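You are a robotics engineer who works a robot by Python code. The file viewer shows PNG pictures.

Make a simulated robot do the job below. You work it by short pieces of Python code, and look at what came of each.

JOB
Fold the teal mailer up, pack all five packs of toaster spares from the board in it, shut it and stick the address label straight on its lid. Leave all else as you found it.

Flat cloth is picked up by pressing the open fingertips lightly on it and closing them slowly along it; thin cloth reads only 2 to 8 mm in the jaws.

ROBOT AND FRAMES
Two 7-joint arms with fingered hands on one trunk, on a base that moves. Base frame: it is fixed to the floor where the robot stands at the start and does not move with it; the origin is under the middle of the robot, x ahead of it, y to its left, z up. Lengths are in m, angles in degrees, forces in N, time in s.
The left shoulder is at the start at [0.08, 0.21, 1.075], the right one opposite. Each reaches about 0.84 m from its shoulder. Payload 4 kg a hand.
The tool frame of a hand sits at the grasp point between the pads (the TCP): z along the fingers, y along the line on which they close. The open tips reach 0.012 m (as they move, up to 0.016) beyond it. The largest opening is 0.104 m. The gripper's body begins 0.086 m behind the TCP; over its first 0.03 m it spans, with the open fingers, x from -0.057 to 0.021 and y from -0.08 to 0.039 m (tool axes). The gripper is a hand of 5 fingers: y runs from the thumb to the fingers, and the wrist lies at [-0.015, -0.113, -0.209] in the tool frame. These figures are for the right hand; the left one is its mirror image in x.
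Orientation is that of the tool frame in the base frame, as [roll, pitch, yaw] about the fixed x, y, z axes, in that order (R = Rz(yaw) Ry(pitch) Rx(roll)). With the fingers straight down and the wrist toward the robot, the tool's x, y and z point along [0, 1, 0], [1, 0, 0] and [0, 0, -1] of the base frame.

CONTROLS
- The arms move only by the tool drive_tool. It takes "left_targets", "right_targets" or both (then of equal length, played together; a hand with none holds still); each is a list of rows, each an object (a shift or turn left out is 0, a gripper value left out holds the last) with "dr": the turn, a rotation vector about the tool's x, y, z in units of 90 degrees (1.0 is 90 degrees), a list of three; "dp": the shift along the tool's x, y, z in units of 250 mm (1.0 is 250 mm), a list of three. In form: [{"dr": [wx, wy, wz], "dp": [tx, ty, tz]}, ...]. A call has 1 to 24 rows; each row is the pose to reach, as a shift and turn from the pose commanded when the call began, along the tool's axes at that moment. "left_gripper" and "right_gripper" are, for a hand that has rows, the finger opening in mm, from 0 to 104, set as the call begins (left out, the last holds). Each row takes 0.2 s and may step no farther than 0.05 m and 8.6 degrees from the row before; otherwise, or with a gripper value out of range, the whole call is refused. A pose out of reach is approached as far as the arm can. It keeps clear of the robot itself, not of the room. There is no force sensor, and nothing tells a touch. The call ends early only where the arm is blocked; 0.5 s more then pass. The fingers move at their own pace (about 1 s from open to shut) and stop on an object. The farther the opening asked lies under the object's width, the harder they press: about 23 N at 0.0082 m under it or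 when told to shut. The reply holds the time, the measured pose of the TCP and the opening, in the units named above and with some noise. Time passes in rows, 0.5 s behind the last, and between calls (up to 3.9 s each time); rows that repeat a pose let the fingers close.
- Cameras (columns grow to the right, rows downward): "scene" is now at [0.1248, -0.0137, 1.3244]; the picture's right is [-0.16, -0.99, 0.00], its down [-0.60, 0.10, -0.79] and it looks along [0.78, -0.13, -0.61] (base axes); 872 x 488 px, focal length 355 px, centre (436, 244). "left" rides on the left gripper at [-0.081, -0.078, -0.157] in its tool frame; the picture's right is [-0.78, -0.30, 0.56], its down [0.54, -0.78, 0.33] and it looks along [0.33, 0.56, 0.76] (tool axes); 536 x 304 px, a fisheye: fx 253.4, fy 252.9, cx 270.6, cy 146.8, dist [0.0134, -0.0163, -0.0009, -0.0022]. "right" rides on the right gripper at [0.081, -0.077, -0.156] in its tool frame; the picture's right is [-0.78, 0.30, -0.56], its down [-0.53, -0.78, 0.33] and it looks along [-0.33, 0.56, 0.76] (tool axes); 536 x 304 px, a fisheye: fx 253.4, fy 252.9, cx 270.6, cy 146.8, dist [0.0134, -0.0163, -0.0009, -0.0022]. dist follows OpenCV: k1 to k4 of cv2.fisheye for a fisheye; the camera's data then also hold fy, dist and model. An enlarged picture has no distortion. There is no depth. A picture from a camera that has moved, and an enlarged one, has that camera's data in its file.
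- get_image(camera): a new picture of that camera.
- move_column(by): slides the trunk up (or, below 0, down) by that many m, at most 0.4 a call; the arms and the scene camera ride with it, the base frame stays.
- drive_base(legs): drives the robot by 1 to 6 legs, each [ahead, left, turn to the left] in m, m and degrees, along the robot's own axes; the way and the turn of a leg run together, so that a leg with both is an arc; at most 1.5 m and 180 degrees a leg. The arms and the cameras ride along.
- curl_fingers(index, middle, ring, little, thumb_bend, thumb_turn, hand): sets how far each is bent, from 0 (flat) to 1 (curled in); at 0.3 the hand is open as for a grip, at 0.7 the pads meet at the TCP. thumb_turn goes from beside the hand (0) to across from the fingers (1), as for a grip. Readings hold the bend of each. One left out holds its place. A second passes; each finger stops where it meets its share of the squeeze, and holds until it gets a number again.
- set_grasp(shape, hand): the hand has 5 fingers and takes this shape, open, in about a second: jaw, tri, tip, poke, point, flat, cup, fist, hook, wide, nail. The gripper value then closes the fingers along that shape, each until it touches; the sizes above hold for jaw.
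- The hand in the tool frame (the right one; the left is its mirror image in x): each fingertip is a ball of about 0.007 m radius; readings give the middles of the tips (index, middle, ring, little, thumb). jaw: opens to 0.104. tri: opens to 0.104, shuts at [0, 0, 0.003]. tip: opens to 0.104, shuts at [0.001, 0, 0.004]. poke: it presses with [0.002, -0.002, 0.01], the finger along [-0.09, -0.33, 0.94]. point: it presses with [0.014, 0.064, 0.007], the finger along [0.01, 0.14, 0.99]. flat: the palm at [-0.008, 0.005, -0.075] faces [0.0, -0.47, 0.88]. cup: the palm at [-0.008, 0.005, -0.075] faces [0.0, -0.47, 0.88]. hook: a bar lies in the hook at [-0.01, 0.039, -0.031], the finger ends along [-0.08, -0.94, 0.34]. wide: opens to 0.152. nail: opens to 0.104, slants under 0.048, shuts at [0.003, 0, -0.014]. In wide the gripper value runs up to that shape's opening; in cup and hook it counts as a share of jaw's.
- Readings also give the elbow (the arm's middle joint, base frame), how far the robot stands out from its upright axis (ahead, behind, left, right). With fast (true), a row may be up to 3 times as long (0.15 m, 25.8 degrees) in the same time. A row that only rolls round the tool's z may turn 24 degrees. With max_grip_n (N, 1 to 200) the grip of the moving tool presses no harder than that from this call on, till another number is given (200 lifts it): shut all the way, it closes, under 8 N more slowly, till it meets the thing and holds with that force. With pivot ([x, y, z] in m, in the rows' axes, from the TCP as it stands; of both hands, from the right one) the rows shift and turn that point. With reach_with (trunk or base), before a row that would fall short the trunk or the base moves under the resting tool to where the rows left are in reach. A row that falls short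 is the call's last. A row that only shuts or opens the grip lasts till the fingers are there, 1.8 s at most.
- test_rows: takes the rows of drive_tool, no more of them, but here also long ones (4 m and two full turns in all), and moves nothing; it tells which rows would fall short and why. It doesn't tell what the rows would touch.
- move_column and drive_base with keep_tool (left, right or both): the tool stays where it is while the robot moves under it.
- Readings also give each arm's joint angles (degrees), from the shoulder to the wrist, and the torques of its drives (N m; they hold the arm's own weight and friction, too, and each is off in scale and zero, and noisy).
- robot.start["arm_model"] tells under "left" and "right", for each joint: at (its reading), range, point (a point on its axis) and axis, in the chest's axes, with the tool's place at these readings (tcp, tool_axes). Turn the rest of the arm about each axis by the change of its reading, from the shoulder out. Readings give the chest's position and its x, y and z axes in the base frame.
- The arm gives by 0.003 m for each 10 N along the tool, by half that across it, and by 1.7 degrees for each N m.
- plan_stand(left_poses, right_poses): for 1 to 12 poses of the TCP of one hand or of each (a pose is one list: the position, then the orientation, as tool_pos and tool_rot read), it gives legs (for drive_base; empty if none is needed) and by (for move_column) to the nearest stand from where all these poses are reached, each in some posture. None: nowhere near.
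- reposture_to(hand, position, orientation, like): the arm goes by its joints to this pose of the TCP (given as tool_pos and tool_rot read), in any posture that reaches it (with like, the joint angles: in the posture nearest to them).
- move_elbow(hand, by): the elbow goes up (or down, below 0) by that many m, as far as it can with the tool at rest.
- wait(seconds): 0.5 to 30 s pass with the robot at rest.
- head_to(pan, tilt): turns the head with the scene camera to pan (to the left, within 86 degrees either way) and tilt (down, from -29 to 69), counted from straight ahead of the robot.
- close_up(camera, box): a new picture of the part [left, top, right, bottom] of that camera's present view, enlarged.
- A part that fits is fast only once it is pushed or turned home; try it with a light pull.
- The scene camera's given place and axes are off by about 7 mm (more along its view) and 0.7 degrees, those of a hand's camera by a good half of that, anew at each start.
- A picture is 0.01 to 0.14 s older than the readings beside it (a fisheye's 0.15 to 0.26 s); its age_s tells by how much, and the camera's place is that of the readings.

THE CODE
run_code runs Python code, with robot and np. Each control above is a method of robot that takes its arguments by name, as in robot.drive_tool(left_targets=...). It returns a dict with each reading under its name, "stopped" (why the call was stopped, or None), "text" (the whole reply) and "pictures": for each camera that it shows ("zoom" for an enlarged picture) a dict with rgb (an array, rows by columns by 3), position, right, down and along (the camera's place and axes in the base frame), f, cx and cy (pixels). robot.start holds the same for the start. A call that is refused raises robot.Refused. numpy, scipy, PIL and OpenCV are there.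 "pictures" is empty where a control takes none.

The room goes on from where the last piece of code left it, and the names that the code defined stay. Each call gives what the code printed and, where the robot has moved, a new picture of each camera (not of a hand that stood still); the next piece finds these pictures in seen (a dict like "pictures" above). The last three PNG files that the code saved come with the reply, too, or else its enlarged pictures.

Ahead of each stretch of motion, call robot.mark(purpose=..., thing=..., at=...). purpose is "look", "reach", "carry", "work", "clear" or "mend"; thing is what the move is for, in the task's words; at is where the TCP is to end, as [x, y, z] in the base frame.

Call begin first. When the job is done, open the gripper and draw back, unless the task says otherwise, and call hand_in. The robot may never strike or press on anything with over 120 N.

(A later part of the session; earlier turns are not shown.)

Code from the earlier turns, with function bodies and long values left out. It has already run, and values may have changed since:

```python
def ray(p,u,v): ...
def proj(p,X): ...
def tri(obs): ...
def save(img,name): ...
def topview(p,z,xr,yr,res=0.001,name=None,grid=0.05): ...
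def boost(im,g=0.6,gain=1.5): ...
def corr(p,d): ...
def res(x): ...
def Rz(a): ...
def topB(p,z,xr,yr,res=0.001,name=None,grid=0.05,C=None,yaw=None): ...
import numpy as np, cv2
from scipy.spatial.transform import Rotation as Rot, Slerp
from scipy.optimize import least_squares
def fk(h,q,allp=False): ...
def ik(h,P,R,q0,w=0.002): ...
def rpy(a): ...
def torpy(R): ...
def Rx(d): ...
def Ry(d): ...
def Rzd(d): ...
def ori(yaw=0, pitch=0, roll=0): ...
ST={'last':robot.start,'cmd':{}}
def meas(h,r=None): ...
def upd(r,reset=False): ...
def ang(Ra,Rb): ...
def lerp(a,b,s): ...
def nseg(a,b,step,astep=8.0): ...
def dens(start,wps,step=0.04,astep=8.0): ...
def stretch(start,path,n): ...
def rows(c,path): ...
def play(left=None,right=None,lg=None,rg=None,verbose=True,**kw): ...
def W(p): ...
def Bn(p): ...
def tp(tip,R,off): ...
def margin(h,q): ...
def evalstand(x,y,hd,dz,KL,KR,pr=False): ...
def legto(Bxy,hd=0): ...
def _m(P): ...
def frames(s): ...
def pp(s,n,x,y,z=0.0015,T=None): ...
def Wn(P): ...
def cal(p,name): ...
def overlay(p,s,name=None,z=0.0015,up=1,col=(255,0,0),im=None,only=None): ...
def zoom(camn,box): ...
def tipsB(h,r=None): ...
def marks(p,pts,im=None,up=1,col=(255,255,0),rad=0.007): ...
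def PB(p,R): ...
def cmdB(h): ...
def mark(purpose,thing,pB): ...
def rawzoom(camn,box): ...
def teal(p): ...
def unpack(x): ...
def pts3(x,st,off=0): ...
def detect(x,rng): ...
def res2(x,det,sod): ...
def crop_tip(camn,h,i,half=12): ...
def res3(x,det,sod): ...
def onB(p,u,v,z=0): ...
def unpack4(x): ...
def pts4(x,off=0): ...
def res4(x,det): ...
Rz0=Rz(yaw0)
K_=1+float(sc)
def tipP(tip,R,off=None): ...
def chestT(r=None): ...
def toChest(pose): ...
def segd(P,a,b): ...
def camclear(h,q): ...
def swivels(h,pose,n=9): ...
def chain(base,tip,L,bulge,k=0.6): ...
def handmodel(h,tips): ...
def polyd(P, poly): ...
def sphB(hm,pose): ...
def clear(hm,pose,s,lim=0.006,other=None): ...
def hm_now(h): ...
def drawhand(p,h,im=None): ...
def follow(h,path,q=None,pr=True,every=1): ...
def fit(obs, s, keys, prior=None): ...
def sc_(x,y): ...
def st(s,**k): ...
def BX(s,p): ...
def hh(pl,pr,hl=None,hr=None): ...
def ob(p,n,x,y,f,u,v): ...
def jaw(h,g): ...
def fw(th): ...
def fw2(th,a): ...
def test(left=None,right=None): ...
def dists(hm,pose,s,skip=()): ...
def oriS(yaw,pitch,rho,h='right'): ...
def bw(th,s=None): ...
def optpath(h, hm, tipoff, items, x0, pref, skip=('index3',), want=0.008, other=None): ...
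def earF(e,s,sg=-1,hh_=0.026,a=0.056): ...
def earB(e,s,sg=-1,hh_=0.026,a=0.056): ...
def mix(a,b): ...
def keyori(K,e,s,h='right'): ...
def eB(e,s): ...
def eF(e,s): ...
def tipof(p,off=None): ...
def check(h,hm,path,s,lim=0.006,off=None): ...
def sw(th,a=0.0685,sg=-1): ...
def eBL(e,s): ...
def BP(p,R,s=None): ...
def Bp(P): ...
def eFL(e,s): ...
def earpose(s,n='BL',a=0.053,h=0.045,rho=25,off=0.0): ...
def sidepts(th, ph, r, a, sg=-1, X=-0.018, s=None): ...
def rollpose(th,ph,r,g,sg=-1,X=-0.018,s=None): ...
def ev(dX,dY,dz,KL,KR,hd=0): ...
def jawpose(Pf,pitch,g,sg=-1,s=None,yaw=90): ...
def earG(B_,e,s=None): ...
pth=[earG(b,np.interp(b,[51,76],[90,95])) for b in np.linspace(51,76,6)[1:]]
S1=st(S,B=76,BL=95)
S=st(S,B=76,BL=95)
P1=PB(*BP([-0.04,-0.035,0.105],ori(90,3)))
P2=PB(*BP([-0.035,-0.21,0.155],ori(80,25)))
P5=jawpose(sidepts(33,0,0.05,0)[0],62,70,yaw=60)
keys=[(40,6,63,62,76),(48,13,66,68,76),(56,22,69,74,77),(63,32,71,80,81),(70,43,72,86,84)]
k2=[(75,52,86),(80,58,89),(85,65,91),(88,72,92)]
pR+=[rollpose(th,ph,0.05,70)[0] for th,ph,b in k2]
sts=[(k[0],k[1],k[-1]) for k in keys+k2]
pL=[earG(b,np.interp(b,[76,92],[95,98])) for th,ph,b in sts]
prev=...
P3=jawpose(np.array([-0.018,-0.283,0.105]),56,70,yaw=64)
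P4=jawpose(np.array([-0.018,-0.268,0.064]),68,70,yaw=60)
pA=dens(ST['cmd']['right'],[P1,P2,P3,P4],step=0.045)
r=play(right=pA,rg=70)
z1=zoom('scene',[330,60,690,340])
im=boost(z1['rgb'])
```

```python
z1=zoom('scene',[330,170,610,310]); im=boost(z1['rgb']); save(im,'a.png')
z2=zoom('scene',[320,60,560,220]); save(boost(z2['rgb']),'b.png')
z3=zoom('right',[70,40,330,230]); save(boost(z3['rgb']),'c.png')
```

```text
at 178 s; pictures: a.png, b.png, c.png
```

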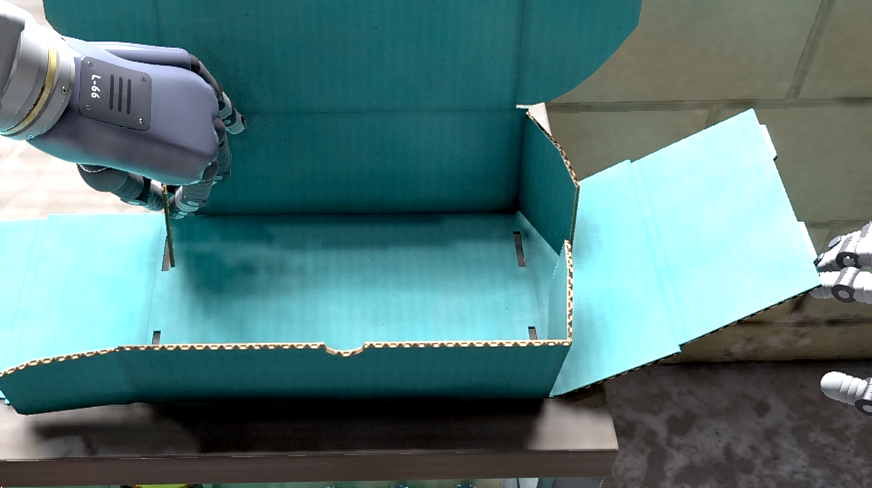

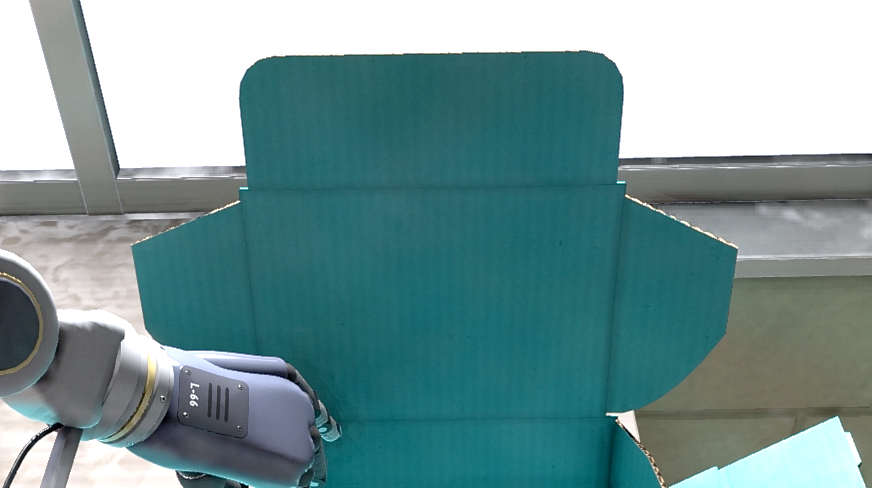

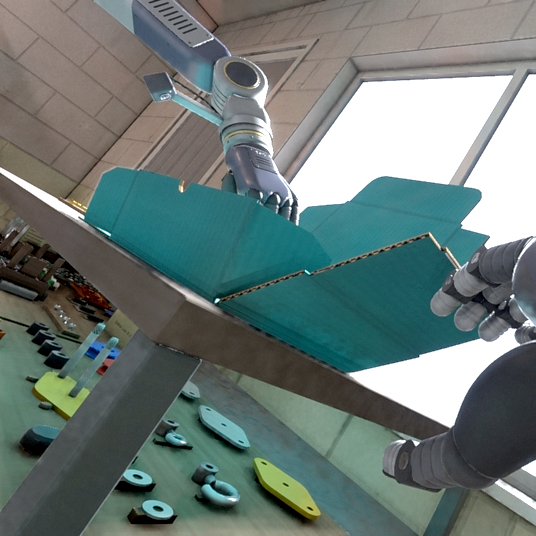

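```python
obs=[ob(z1,'base',0.041,-0.118,1,519,249),ob(z1,'base',0.041,0.118,1,167,254),ob(z1,'F',-0.1555,-0.1215,0,571,343),ob(z1,'F',-0.1555,0.1215,0,119,348),
ob(z1,'R2',0.0712,-0.2865,1,752,109),ob(z1,'R2',-0.0712,-0.2865,1,820,285),ob(z1,'R',-0.0785,-0.204,1,682,346),ob(z1,'R',0.0785,-0.204,1,630,160),ob(z1,'R',-0.0785,-0.1245,0,552,397),
ob(z2,'lid',0.308,0.113,1,240,188),ob(z2,'lid',0.308,-0.113,1,625,183),ob(z2,'WR',0.277,-0.183,1,737,249),ob(z2,'WL',0.277,0.183,1,132,246),ob(z2,'lid',0.158,-0.113,1,607,414),
ob(z3,'R2',-0.0712,-0.2865,0,429,235),ob(z3,'R',-0.0785,-0.1245,0,219,301),ob(z3,'R',-0.0785,-0.204,0,306,270),ob(z3,'F',-0.1555,0.1215,-1,141,169)]
S2=fit(obs,S,['x','y','z','yaw','rx','ry','F','B','R','R1','WR','WL'])
for c in [(-0.0776,-0.1231),(0.0776,-0.1231),(-0.0776,0.1231),(0.0776,0.1231)]: print(np.round(pp(S2,'base',*c,-0.0015),4))
overlay(z1,S2,'a.png',im=np.ascontiguousarray(boost(z1['rgb'])).copy());overlay(z3,S2,'c.png',im=np.ascontiguousarray(boost(z3['rgb'])).copy())
```

```text
{'x': -0.0251, 'y': -0.1075, 'z': 0.0012, 'yaw': -0.6952, 'rx': -0.1051, 'ry': 0.6104, 'F': 76.603, 'B': 76.5706, 'R': 34.0701, 'R1': 1.4332, 'WR': 24.0713, 'WL': 3.4593} res [ 1.1 -1.2  0.8 -2.2 -0.  -0.2 -0.5 -0.7  1.6  0.3  1.7 -3.4 -2.3  2.3 -0.6 -0.6  1.7 -0.6  1.3  1.2 -0.3 -0.  -0.4 -0.3 -1.2 -0.6 -1.5  0.7  0.5  0.7 -4.5
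  0.1 -0.5  0.6 -1.2 -0.3]
[-0.1042 -0.2296  0.0023]
[ 0.051  -0.2315  0.0006]
[-0.1012  0.0166  0.0018]
[0.054  0.0147 0.0002]
at 178 s; pictures: a.png, c.png
```

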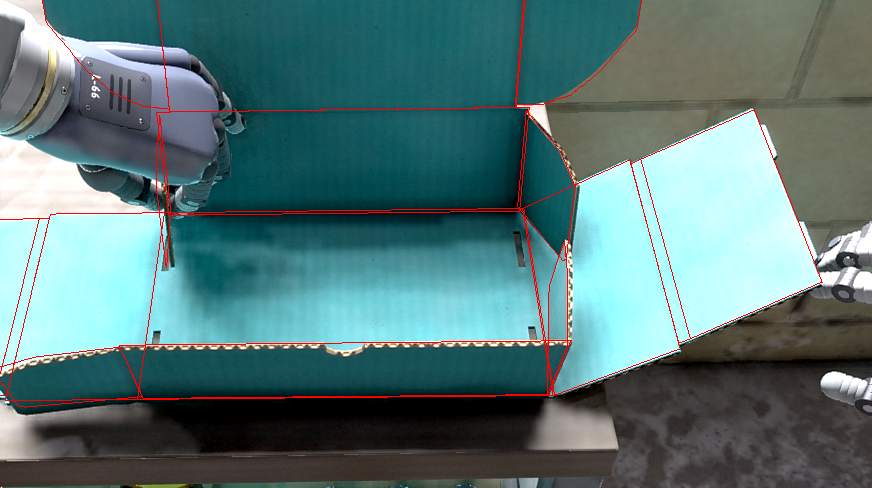

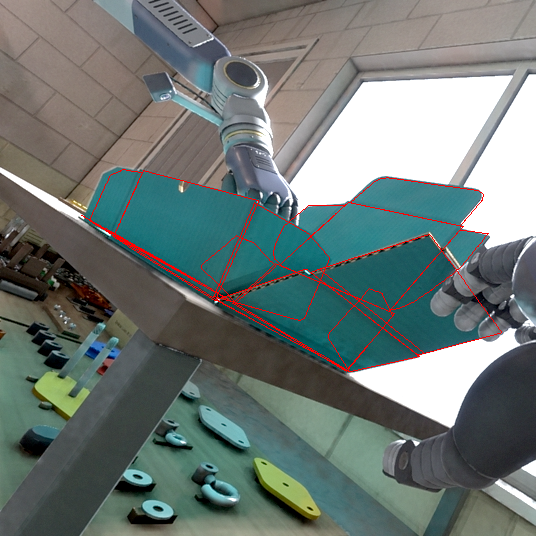

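```python
S=st(S2,z=0,rx=0,ry=0,BL=92,WR=22,WL=1)
def rotabout(P,pB,axB,deg):
    Rr=Rot.from_rotvec(Rz0@np.array(axB,float)*np.radians(deg)).as_matrix(); c=W(pB); return (c+Rr@(P[0]-c),Rr@P[1])
L0=ST['cmd']['left']; hingeB=BX(S,[0.0776,0,0.0015]); axB=Rzd(S['yaw'])@np.array([0,-1,0.])
Lrot=lambda b: rotabout(L0,hingeB,axB,b-76.5)
keys=[(33,0,68,60,76.5),(40,6,68,63,76.5),(48,13,69,68,76.5),(56,22,70,74,77),(63,32,71,80,79),(70,43,72,86,81)]
pR=[jawpose(sidepts(th,ph,0.05,0)[0],pi,70,yaw=yw) for th,ph,pi,yw,b in keys]
k2=[(75,52,83),(79,57,85),(82,61,87),(85,66,89)]
pR+=[rollpose(th,ph,0.05,70)[0] for th,ph,b in k2]
sts=[(k[0],k[1],k[-1]) for k in keys+k2]
pL=[Lrot(b) for th,ph,b in sts]
prev=ST['cmd']['right']; ok=True
for P,PL,(th,ph,b) in zip(pR,pL,sts):
    s_=st(S,R=th,R1=ph/2,R2=ph/2,B=b,BR=88,FR=88,BL=93)
    d,a_=np.linalg.norm(P[0]-prev[0]),ang(P[1],prev[1]); ok&=d<0.049 and a_<8.5
    print(th,ph,b,np.round(Bn(P[0]),3),round(d,3),round(a_,1),clear(jaw('right',70),P,s_,0.006,other=(hm_now('left'),PL))); prev=P
assert ok
mark('work','right side of the mailer',Bp(pR[-1])[0])
r=play(left=pL,right=pR)
print(np.round(r['right_fingertips'],4),np.round(r['left_fingertips'],4))
S1=st(S,R=85,R1=33,R2=33,B=89,BR=88,FR=88,BL=93)
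z1=zoom('scene',[330,130,610,320]); im=boost(z1['rgb']); save(im,'b.png'); overlay(z1,S1,'a.png',im=np.ascontiguousarray(im).copy())
```

```text
33 0 76.5 [-0.056 -0.366  0.03 ] 0.038 3.5 R2:index2:-9
40 6 76.5 [-0.055 -0.354  0.049] 0.022 3.0 R2:index2:-5
48 13 76.5 [-0.053 -0.336  0.067] 0.025 5.1 R2:index3:-2
56 22 77 [-0.051 -0.314  0.082] 0.027 6.1 R2:index3:-1
63 32 79 [-0.048 -0.289  0.091] 0.026 6.1 R2:index3:-0
70 43 81 [-0.046 -0.263  0.093] 0.027 6.1 R2:index3:0
75 52 83 [-0.045 -0.244  0.091] 0.019 4.0 R:thumb3:1 R2:middle3:-0
79 57 85 [-0.045 -0.235  0.09 ] 0.008 6.8 R:thumb3:1 R2:middle3:-0
82 61 87 [-0.045 -0.229  0.089] 0.006 5.2 R:thumb3:1 R2:middle3:-0
85 66 89 [-0.044 -0.223  0.086] 0.007 5.5 R:thumb3:1 R2:middle3:-0
left err mm (bench axes) [1.  1.5 0.9] deg 0.6 gap 0.0 q [44.4, 87.8, -105.2, 90.2, 91.4, -24.5, -58.5]
right err mm (bench axes) [-1.8 -0.8  2.4] deg 0.3 gap 0.0711 q [38.6, 53.4, -55.4, 48.4, 132.7, -90.2, -93.4]
[[ 0.0059  0.0417  0.0033]
 [-0.0116  0.0424  0.0041]
 [-0.0265  0.0418 -0.0004]
 [-0.0423  0.044  -0.0127]
 [-0.0006 -0.0429  0.0032]] [[-0.005   0.004   0.0049]
 [ 0.0115  0.001   0.0034]
 [ 0.0252  0.0003 -0.0015]
 [ 0.0421  0.0406 -0.0123]
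 [-0.0003 -0.0088  0.0026]]
at 180 s; pictures: scene, right, left, b.png, a.png
```

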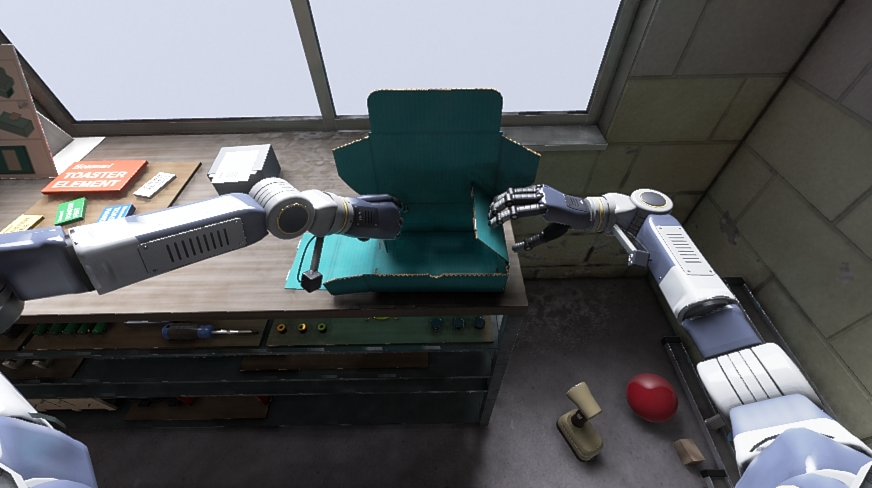

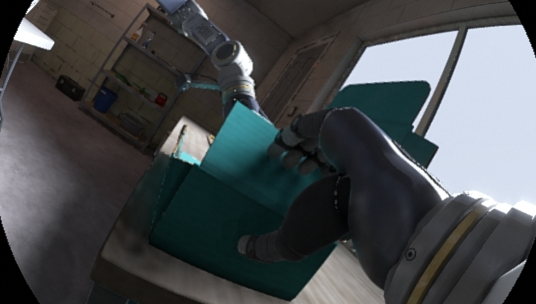

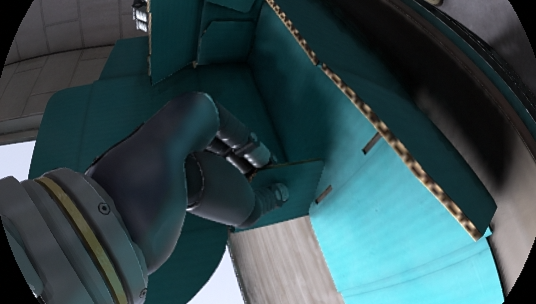

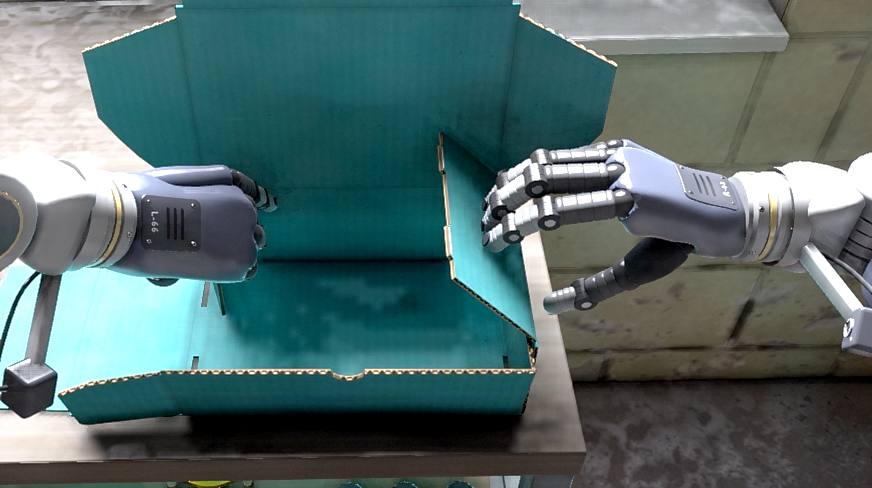

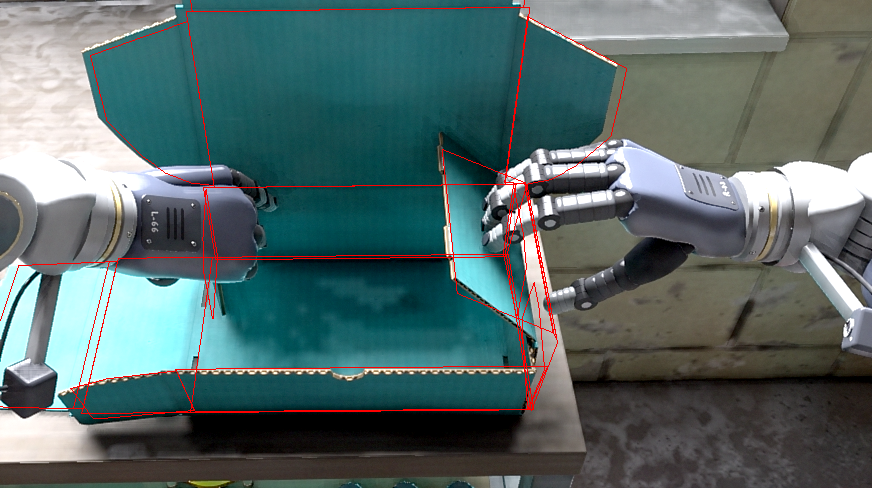

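```python
z2=zoom('scene',[440,170,560,305]); save(boost(z2['rgb']),'a.png')
z3=zoom('right',[120,80,380,304]); save(boost(z3['rgb'],0.5,1.8),'b.png')
z4=zoom('left',[130,0,330,120]); save(boost(z4['rgb'],0.5,1.8),'c.png')
```

```text
at 180 s; pictures: a.png, b.png, c.png
```

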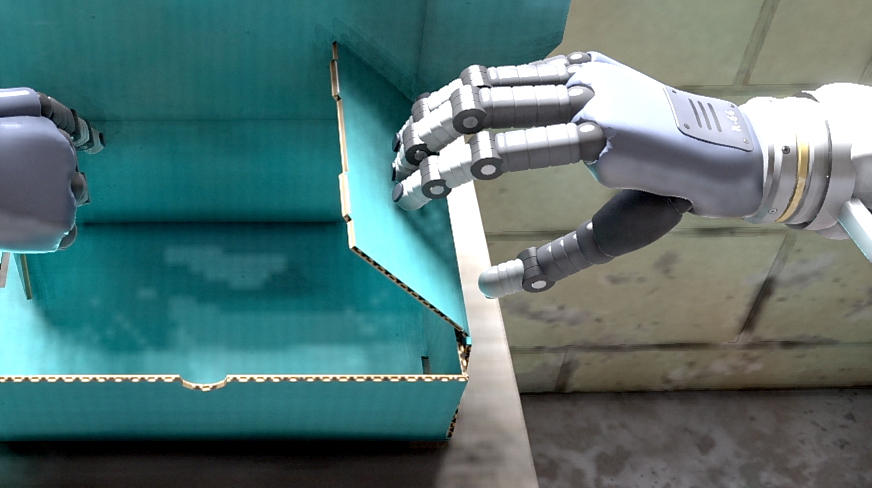

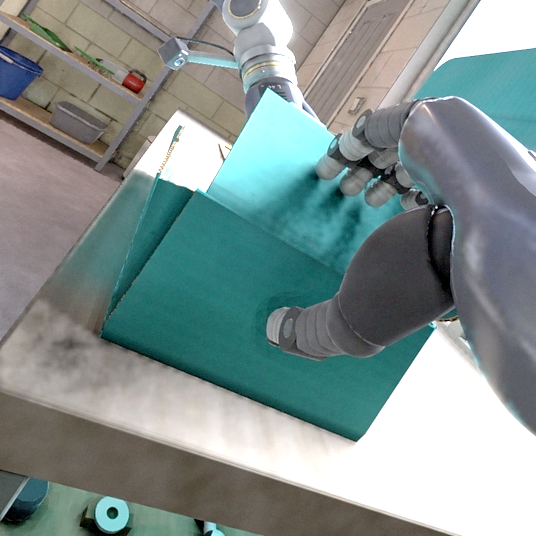

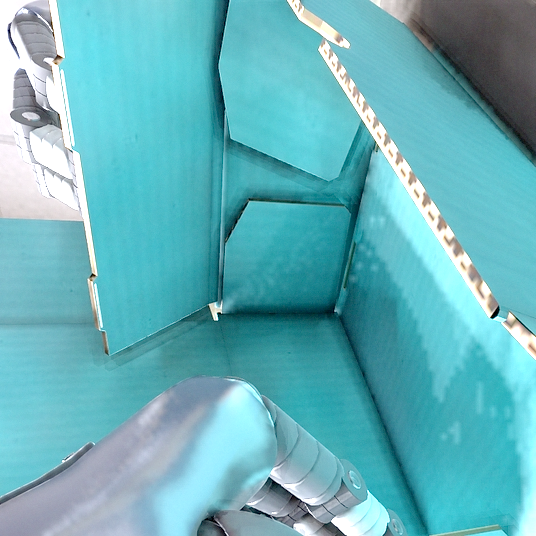

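```python
obs=[ob(z1,'base',0.041,0.118,1,206,293),ob(z2,'F',-0.1555,-0.1215,0,467,378),ob(z1,'F',-0.1555,0.1215,0,163,372),
ob(z2,'R2',0.0712,-0.2865,0,336,43),ob(z2,'R2',-0.0712,-0.2865,0,352,249),ob(z2,'R',-0.0785,-0.1245,0,449,438),
ob(z1,'WR',0.277,-0.183,1,616,66),ob(z1,'WL',0.277,0.183,1,83,54),ob(z1,'lid',0.308,0.113,1,177,5),ob(z1,'lid',0.308,-0.113,1,518,3),
ob(z3,'R2',-0.0712,-0.2865,-1,267,89),ob(z3,'R',-0.0785,-0.1245,-1,101,337),ob(z3,'R',0.0785,-0.1245,-1,357,441),ob(z3,'R',-0.0785,-0.204,-1,195,191),ob(z3,'R',0.0785,-0.204,-1,435,328),ob(z3,'F',-0.1555,-0.1215,-1,158,177),
ob(z4,'R2',0.0712,-0.2865,1,109,355),ob(z4,'BR',0.139,-0.1945,1,250,201),ob(z4,'FR',-0.139,-0.1945,1,231,138),ob(z4,'base',0.041,-0.118,1,349,265),ob(z4,'B',0.158,-0.1215,1,219,313)]
S2=fit(obs,st(S,R=92,R1=20,R2=20,B=89,BR=92,FR=100),['x','y','z','yaw','rx','ry','F','B','R','R1','R2','WR','WL','FR','BR','lid'])
for c in [(-0.0776,-0.1231),(0.0776,-0.1231),(-0.0776,0.1231),(0.0776,0.1231)]: print(np.round(pp(S2,'base',*c,-0.0015),4))
print('FR top',[np.round(pp(S2,'FR',x*K_,y*K_,0),4) for x,y in [(-0.153,-0.1215),(-0.150,-0.168),(-0.139,-0.1945)]],'ridge',np.round(pp(S2,'R',-0.0776,-0.2017,0),4))
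print(clear(hm_now('right'),meas('right'),S2,0.02))
overlay(z2,S2,'a.png',im=np.ascontiguousarray(boost(z2['rgb'])).copy());overlay(z3,S2,'b.png',im=np.ascontiguousarray(boost(z3['rgb'])).copy(),only=['R','R1','R2','F','FR']);overlay(z4,S2,'c.png',im=np.ascontiguousarray(boost(z4['rgb'])).copy())
```

```text
{'x': -0.0276, 'y': -0.1005, 'z': -0.0004, 'yaw': -1.3479, 'rx': -0.1309, 'ry': -0.3836, 'F': 78.506, 'B': 87.6877, 'R': 90.4094, 'R1': 42.9523, 'R2': 0.0734, 'WR': 23.6033, 'WL': 4.9245, 'FR': 84.8879, 'BR': 88.9166, 'lid': -2.6982} res [ 1.  -1.6 -0.4 -1.2 -0.2 -1.1  1.  -1.7  3.2 -1.2  0.   2.4 -1.  -0.5 -1.4 -0.3  0.3  1.1  0.4 -0.3 -1.8 -0.8 -5.2 -0.6  1.3  1.4 -0.7 -1.1 -0.8 -0.9 -2.
 -0.1  3.   5.2  0.2 -0.1  0.7 -0.2 -1.9  4.7 -4.3  0.3]
[-0.108  -0.2217 -0.0007]
[ 0.0471 -0.2253  0.0004]
[-0.1022  0.0244 -0.0012]
[ 0.0529  0.0208 -0.0002]
FR top [array([-0.1231, -0.2182,  0.0729]), array([-0.0778, -0.2234,  0.0795]), array([-0.0501, -0.2264,  0.0742])] ridge [-0.1085 -0.221   0.0794]
FR:thumb3:9 WR:palm:16 R:thumb3:13 R2:middle3:-1
at 180 s; pictures: a.png, b.png, c.png
```

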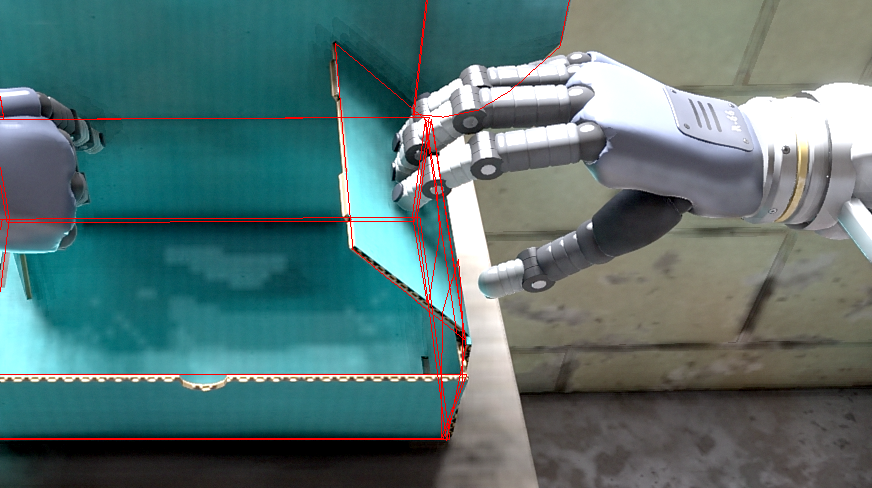

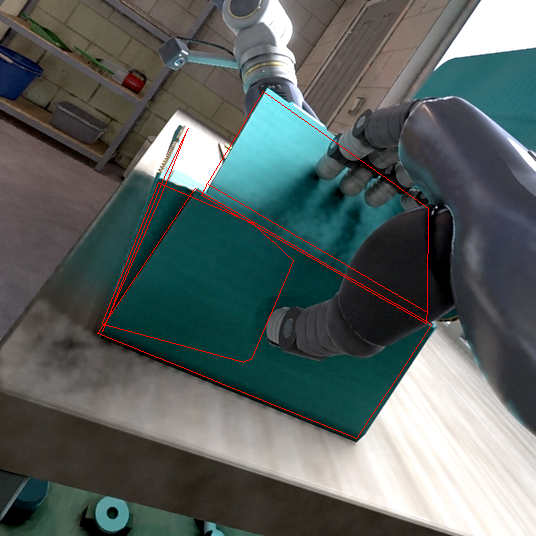

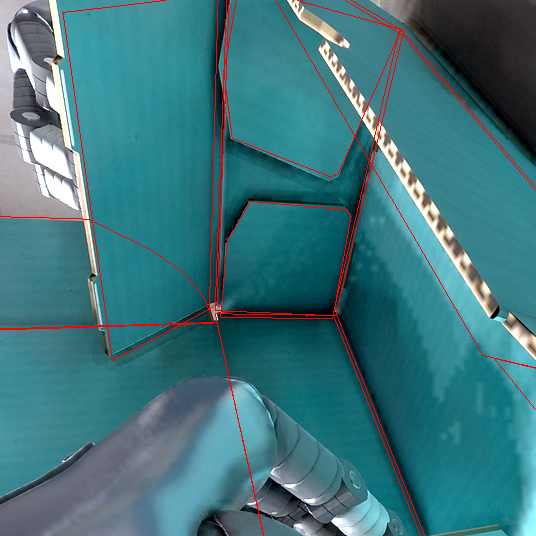

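```python
S=st(S2,z=0,rx=0,ry=0,R=90,R1=22,R2=21,FR=88,BR=90,BL=98)
phs=[58,68,78,88,98,106]
pR=[rollpose(90,ph,0.05,70)[0] for ph in phs]
pR=dens(ST['cmd']['right'],pR,step=0.03)
for P in pR: print(np.round(Bn(P[0]),3),end=' ')
for ph in phs: print(ph,clear(jaw('right',70),rollpose(90,ph,0.05,70)[0],st(S,R1=ph/2,R2=ph/2,B=90),0.012,other=(hm_now('left'),meas('left'))))
mark('work','inner panel of the right side of the mailer',Bp(pR[-1])[0])
r=play(left=[Lrot(90.5)]*len(pR),right=pR)
print(np.round(r['right_fingertips'],4),np.round(r['left_fingertips'],4))
S1=st(S,R1=53,R2=53,B=89.5)
z2=zoom('scene',[420,160,560,305]); overlay(z2,S1,'a.png',im=np.ascontiguousarray(boost(z2['rgb'])).copy())
z4=zoom('left',[130,0,330,120]); save(boost(z4['rgb'],0.5,1.8),'c.png')
```

```text
[-0.048 -0.211  0.089] [-0.048 -0.207  0.084] [-0.048 -0.205  0.079] [-0.048 -0.203  0.071] [-0.048 -0.202  0.063] [-0.048 -0.202  0.056] 58 FR:thumb3:2 R:thumb3:1 R2:middle3:-0
68 FR:thumb3:2 R:thumb3:1 R2:middle3:-0
78 FR:thumb3:2 R:thumb3:1 R2:middle3:0
88 FR:thumb3:2 R:thumb3:1 R2:middle3:-0
98 FR:thumb3:2 R:thumb3:1 R2:middle3:-0
106 FR:thumb3:2 R:thumb3:1 R2:middle3:0
left err mm (bench axes) [0.4 1.1 1.2] deg 0.3 gap 0.0 q [45.0, 87.7, -106.0, 91.3, 88.6, -22.6, -56.9]
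right err mm (bench axes) [-1.3 -1.7  4.2] deg 0.4 gap 0.0738 q [40.3, 55.2, -62.0, 57.7, 122.6, -81.4, -87.1]
[[ 0.0059  0.043   0.0037]
 [-0.011   0.0432  0.0045]
 [-0.0265  0.0418 -0.0004]
 [-0.0423  0.044  -0.0127]
 [-0.0006 -0.0429  0.0032]] [[-0.005   0.004   0.0049]
 [ 0.0114  0.0019  0.0029]
 [ 0.0252  0.0003 -0.0015]
 [ 0.0421  0.0406 -0.0123]
 [-0.0003 -0.0088  0.0026]]
at 183 s; pictures: scene, right, a.png, c.png
```

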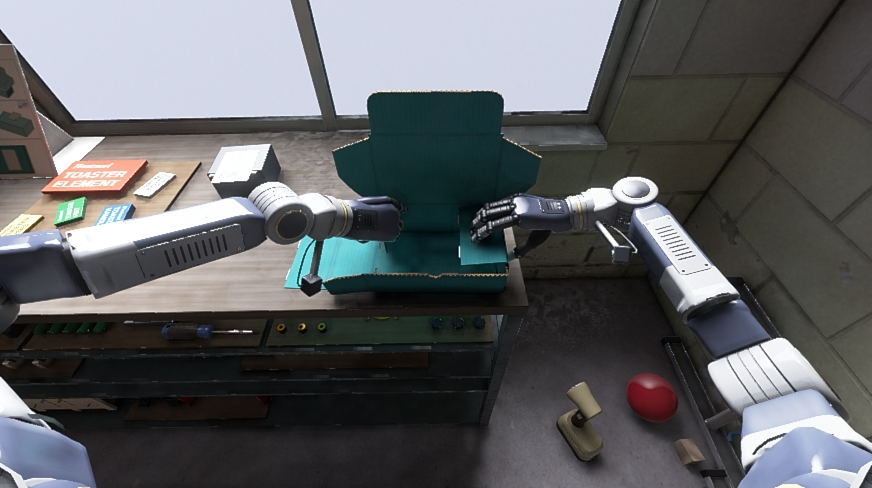

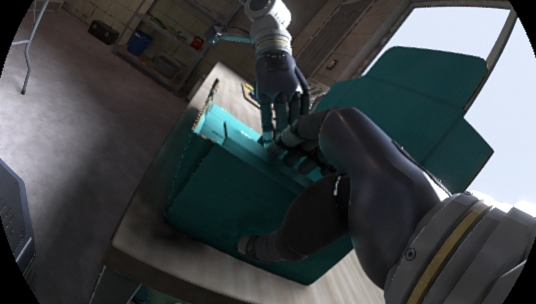

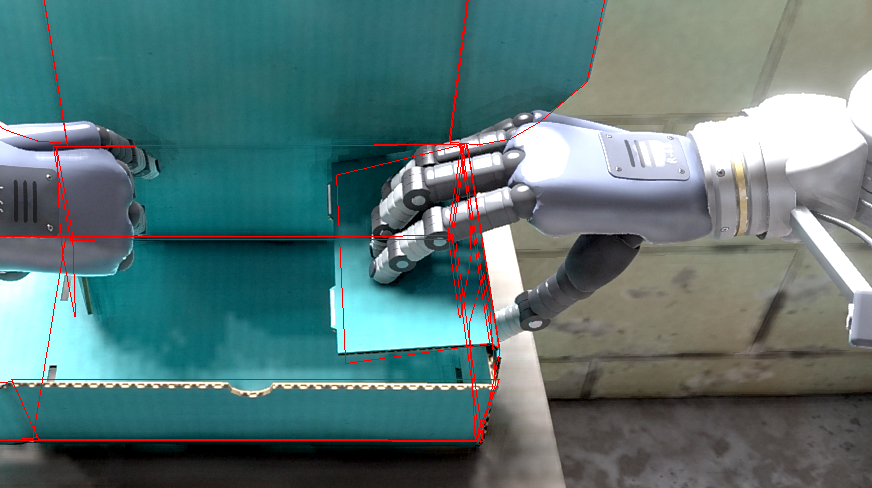

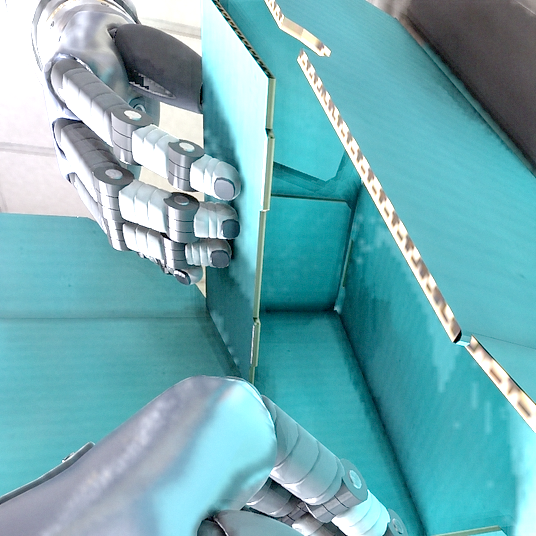

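```python
def rp2(ph,a,r=0.05,sg=-1,X=-0.018,th=90,s=None):
    Pf,Pt=sidepts(th,ph,r,a,sg,X); d=Pf-Pt; g=(np.linalg.norm(d)-0.015)*1000; pitch=np.degrees(np.arctan2(d[2],-sg*d[1]))
    return jawpose(Pf,pitch,g,sg,s),g,pitch
for ph,a in ((106,0.024),(115,0.028),(125,0.028),(135,0.028),(145,0.028),(155,0.028),(165,0.028),(172,0.028),(180,0.028)):
    P,g,pi=rp2(ph,a); print(ph,a,round(g),round(pi),np.round(Bn(P[0]),3),clear(jaw('right',g),P,st(S,R1=ph/2,R2=ph/2,B=89),0.012,other=(hm_now('left'),meas('left'))))
z3=zoom('right',[120,80,380,304]); save(boost(z3['rgb'],0.5,1.8),'b.png')
```

```text
106 0.024 70 39 [-0.048 -0.202  0.056] FR:thumb3:2 R:thumb3:1 R2:middle3:0
115 0.028 62 33 [-0.048 -0.202  0.054] FR:thumb3:2 R:thumb3:1 R2:middle3:0
125 0.028 55 28 [-0.048 -0.203  0.05 ] FR:thumb3:1 R:thumb3:1 R2:middle3:0
135 0.028 48 23 [-0.048 -0.205  0.046] FR:thumb3:1 R:thumb3:1 R2:middle3:0
145 0.028 40 18 [-0.048 -0.208  0.042] FR:thumb3:1 R:thumb3:0 R2:middle3:-0
155 0.028 32 13 [-0.048 -0.211  0.039] FR:thumb3:1 R:thumb3:0 R2:middle3:0
165 0.028 24 8 [-0.048 -0.214  0.036] FR:thumb3:1 R:thumb3:0 R2:middle3:-0
172 0.028 18 5 [-0.048 -0.217  0.035] FR:thumb3:1 BR:little3:11 R:thumb3:0 R2:middle3:-0
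180 0.028 11 1 [-0.048 -0.22   0.034] FR:thumb3:1 BR:ring3:5 R:thumb3:0 R2:index3:-0
at 183 s; pictures: b.png
```

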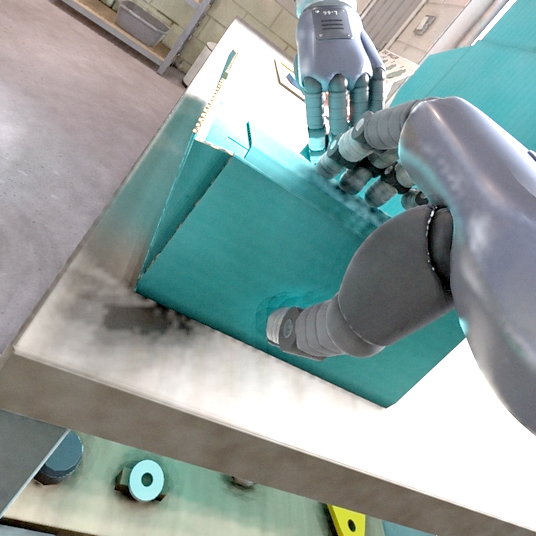

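```python
mark('work','inner panel of the right side of the mailer',Bp(rp2(165,0.028)[0])[0])
for g,phs in ((55,(116,126)),(40,(136,146)),(25,(155,164))):
    pR=dens(ST['cmd']['right'],[rp2(ph,0.028)[0] for ph in phs],step=0.03)
    r=play(right=pR,rg=g)
print(np.round(r['right_fingertips'],4),np.round(r['left_fingertips'],4))
S1=st(S,R1=82,R2=82,B=89.5)
z2=zoom('scene',[420,160,560,305]); overlay(z2,S1,'a.png',im=np.ascontiguousarray(boost(z2['rgb'])).copy())
z3=zoom('right',[120,80,380,304]); save(boost(z3['rgb'],0.5,1.8),'b.png')
z4=zoom('left',[130,0,330,120]); save(boost(z4['rgb'],0.5,1.8),'c.png')
```

```text
right err mm (bench axes) [-1.4 -1.9  7.4] deg 1.0 gap 0.0689 q [40.6, 60.2, -66.8, 62.4, 116.4, -77.9, -80.0]
right err mm (bench axes) [-1.   0.4 14.6] deg 2.8 gap 0.0654 q [39.9, 63.9, -69.1, 65.1, 111.5, -76.8, -74.7]
SHORT ['right'] []
right [ 0.4  4.  22.6] [39.1, 68.0, -72.1, 67.0, 108.7, -75.9, -70.0]
Traceback (most recent call last):
  File "code115", line 4, in <module>
    r=play(right=pR,rg=g)
RuntimeError: fell short
at 185 s; pictures: scene, right
```

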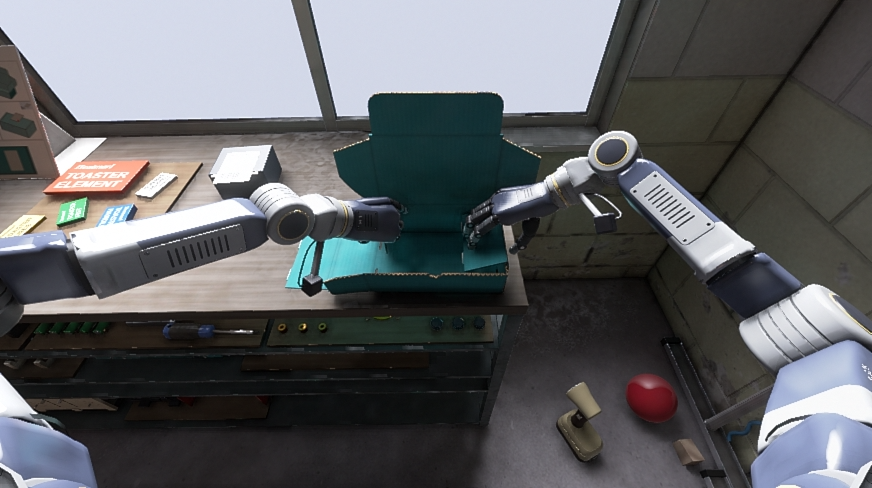

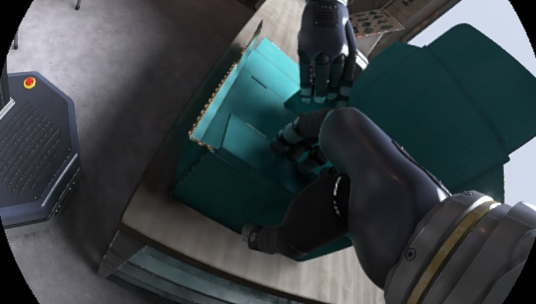

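```python
r=ST['last']; print(r['text'][:1500]); print(np.round(r['right_fingertips'],4)); print(tipsB('right').round(4)); print(r['right_joint torques'])
z2=zoom('scene',[440,180,560,305]); save(boost(z2['rgb']),'a.png')
z3=zoom('right',[150,80,370,280]); save(boost(z3['rgb'],0.5,1.8),'b.png')
z4=zoom('left',[130,0,330,120]); save(boost(z4['rgb'],0.5,1.8),'c.png')
```

```text
time_s: 185.3
left_tool_pos: [0.6981, 0.0016, 0.8082]
left_tool_rot: [-178.5, -39.9, 28.7]
left_finger_gap: 0.0
left_shape: jaw
left_bend: [0.7, 0.71, 0.72, 0.45, 0.68, 1.0]
left_fingertips: [[-0.005, 0.004, 0.0049], [0.012, 0.0019, 0.0046], [0.0271, -0.0006, -0.0003], [0.0421, 0.0406, -0.0123], [-0.0003, -0.0088, 0.0026]]
left_joint angles: [44.8, 87.2, -106.1, 90.6, 88.9, -22.6, -57.7]
left_joint torques: [-0.29, 9.81, 5.5, 3.12, 0.24, 0.78, 0.3]
left_elbow: [0.2736, 0.1474, 1.061]
right_tool_pos: [0.7575, -0.2074, 0.8191]
right_tool_rot: [166.9, 1.2, -152.6]
right_finger_gap: 0.0662
right_shape: jaw
right_bend: [0.39, 0.38, 0.43, 0.46, 0.48, 1.0]
right_fingertips: [[0.0055, 0.0464, 0.0035], [-0.0108, 0.0496, 0.0026], [-0.0264, 0.0421, -0.0001], [-0.0436, 0.0409, -0.0122], [0.0013, -0.033, 0.0027]]
right_joint angles: [39.1, 68.0, -72.1, 67.0, 108.7, -75.9, -70.0]
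right_joint torques: [-0.24, 2.49, -9.57, -3.34, -6.18, -1.84, -0.13]
right_elbow: [0.6682, -0.584, 0.952]
right joints allow a turn about the tool's z of: [230.0, -100.0]
trunk travel left (down, up): [-0.445, 0.395]
robot x, y, heading: [0.2307, -0.3673, 28.4]
stands out: [0.622, 0.27, 0.506, 0.472]
chest position: [0.2295, -0.3677, 1.0712]
chest axes: [[0.8807, 0.4736, 0.0011], [-0.4736, 0.8807, -0.0006], [-0.0012, 0.0, 1.0]]
head pan, tilt: [-0.1, 48.0]
[[ 0.0055  0.0464  0.0035]
 [-0.0108  0.0496  0.0026]
 [-0.0264  0.0421 -0.0001]
 [-0.0436  0.0409 -0.0122]
 [ 0.0013 -0.033   0.0027]]
[[-0.0525 -0.1635  0.0661]
 [-0.0362 -0.1609  0.068 ]
 [-0.0208 -0.1692  0.0693]
 [-0.0039 -0.1734  0.0812]
 [-0.0495 -0.2411  0.049 ]]
[-0.24, 2.49, -9.57, -3.34, -6.18, -1.84, -0.13]
at 188 s; pictures: a.png, b.png, c.png
```

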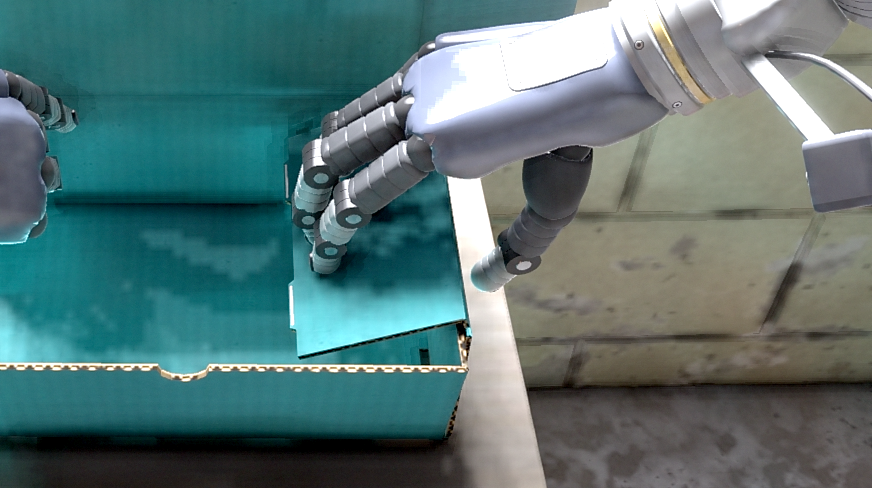

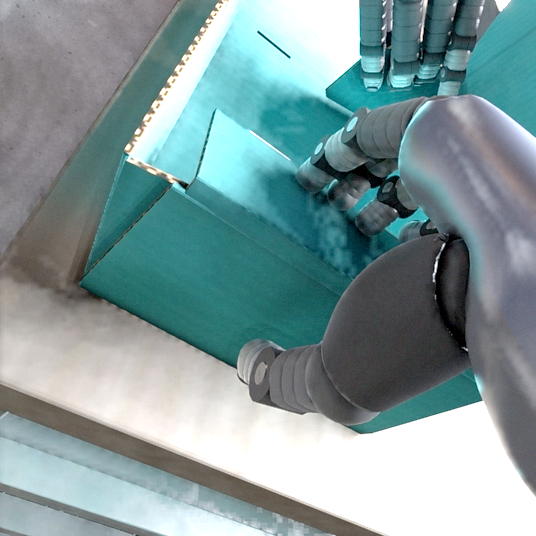

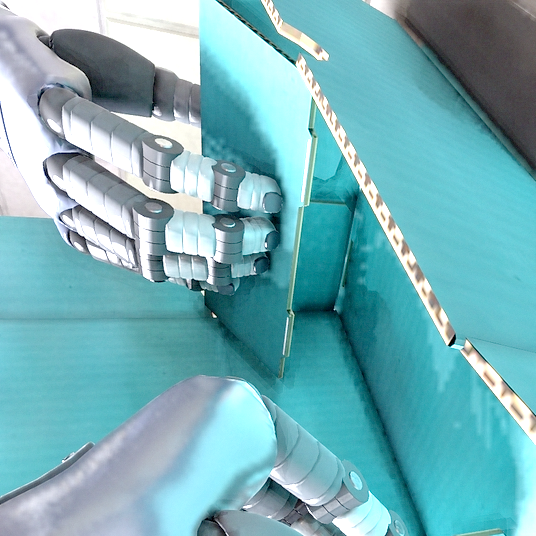

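```python
ST['cmd']['right']=rp2(164,0.028)[0]
za=zoom('scene',[485,250,525,300]); save(boost(za['rgb'],0.5,1.6),'a.png')
zb=zoom('right',[180,110,250,180]); save(boost(zb['rgb'],0.6,1.3),'b.png')
zc=zoom('left',[175,50,255,120]); save(boost(zc['rgb'],0.5,1.8),'c.png')
```

```text
at 191 s; pictures: a.png, b.png, c.png
```

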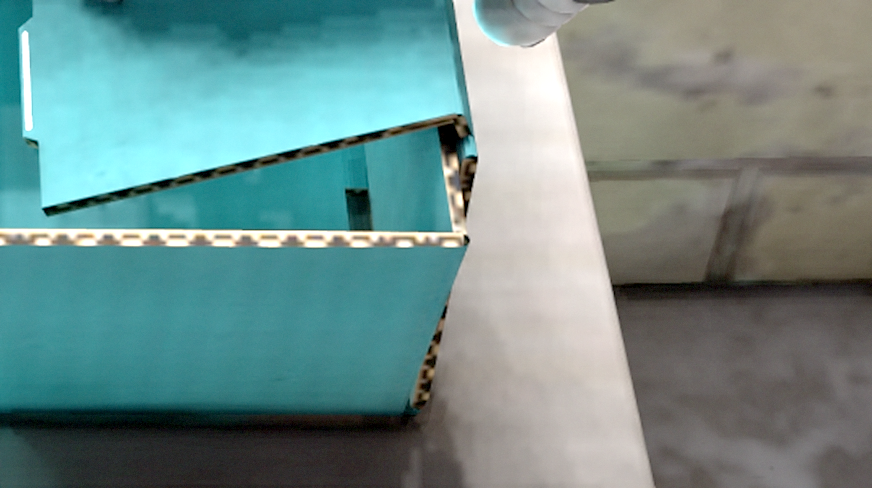

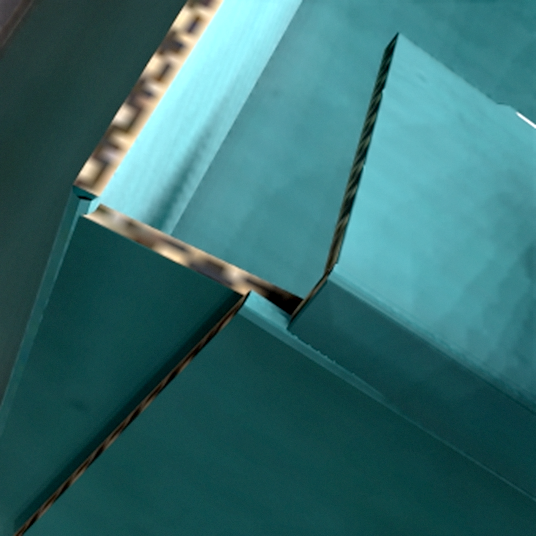

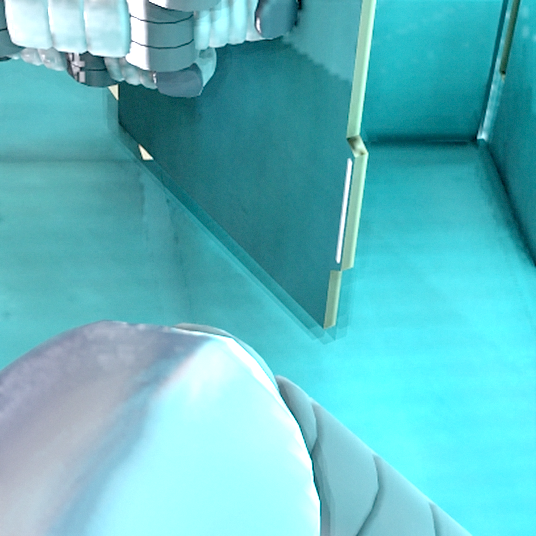

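```python
obs=[ob(zb,'R',-0.0785,-0.204,-1,250,292),ob(zb,'R1',-0.0745,-0.204,-1,290,328),ob(zb,'R1',-0.0745,-0.211,-1,328,277),ob(zb,'R2',-0.0745,-0.211,-1,337,263),ob(zb,'R2',-0.0712,-0.2865,-1,398,33),ob(zb,'F',-0.1555,-0.1215,-1,73,185),
ob(za,'R2',-0.0712,-0.2865,-1,42,208),ob(za,'R2',-0.0745,-0.211,-1,457,115),ob(za,'R',-0.0785,-0.204,-1,478,157),ob(za,'F',-0.1555,-0.1215,-1,467,246),ob(za,'R',-0.0785,-0.1245,-1,428,403),
ob(zc,'R2',0.0712,-0.2865,-1,325,325),ob(z3,'R',-0.0785,-0.1245,-1,81,287),ob(z3,'R',0.0785,-0.1245,-1,362,434),ob(z4,'base',0.041,-0.118,1,349,265)]
def fit2(obs,s,keys,w=1.0):
    # as fit, with a free pixel offset for every picture, residuals in mm
    pics=[]; 
    for o in obs:
        if not any(o[0] is p for p in pics): pics.append(o[0])
    def f(x):
        t=dict(s); t.update(zip(keys,x)); T=frames(t); r=[]; off=x[len(keys):].reshape(-1,2)
        for p,n,a,b,c,u,v in obs:
            P=Wn(pp(t,n,a,b,c,T)); k=[i for i,q in enumerate(pics) if q is p][0]; sc=1000*((P[0]-p['position'])@p['along'])/p['f']
            r+=list((proj(p,P)[0]-[u,v])*sc+off[k])
        return np.r_[r,0.3*w*off.ravel()]
    o=least_squares(f,[s.get(k,0) for k in keys]+[0]*2*len(pics),x_scale=[0.001 if k in ('x','y','z') else 1 for k in keys]+[1]*2*len(pics)); t=dict(s); t.update(zip(keys,[float(v) for v in o.x]))
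    print({k:round(t[k],4) for k in keys},'res mm',np.round(o.fun[:2*len(obs)],1),'off',np.round(o.x[len(keys):],1)); return t
S2=fit2(obs,st(S,R1=30,R2=85),['x','y','yaw','F','R','R1','R2'])
for e in (90,100):
    overlay(zb,st(S2,FR=e),f'b{e}.png',im=np.ascontiguousarray(boost(zb['rgb'],0.6,1.3)).copy(),only=['FR','R','R1','R2','F'],z=-0.0015)
overlay(za,st(S2,FR=95),'a.png',im=np.ascontiguousarray(boost(za['rgb'],0.6,1.3)).copy(),only=['FR','R','R1','R2','F'],z=0)
```

```text
{'x': -0.0299, 'y': -0.0979, 'yaw': -1.2434, 'F': 78.3938, 'R': 90.655, 'R1': 20.0743, 'R2': 94.4428} res mm [-0.4  1.1 -0.3 -0.2  0.4 -0.6  0.7 -1.2 -0.1 -0.2 -0.2  1.   1.2 -0.4 -0.5 -1.3 -0.  -0.5 -0.2  0.3 -0.6  1.9 -0.2  0.1 -0.7 -0.2  0.6  0.1 -0.2  0.1] off [-0.1  0.6  1.   0.2  2.  -1.3  0.8  1.5  2.4 -1.5]
at 191 s; pictures: b90.png, b100.png, a.png
```

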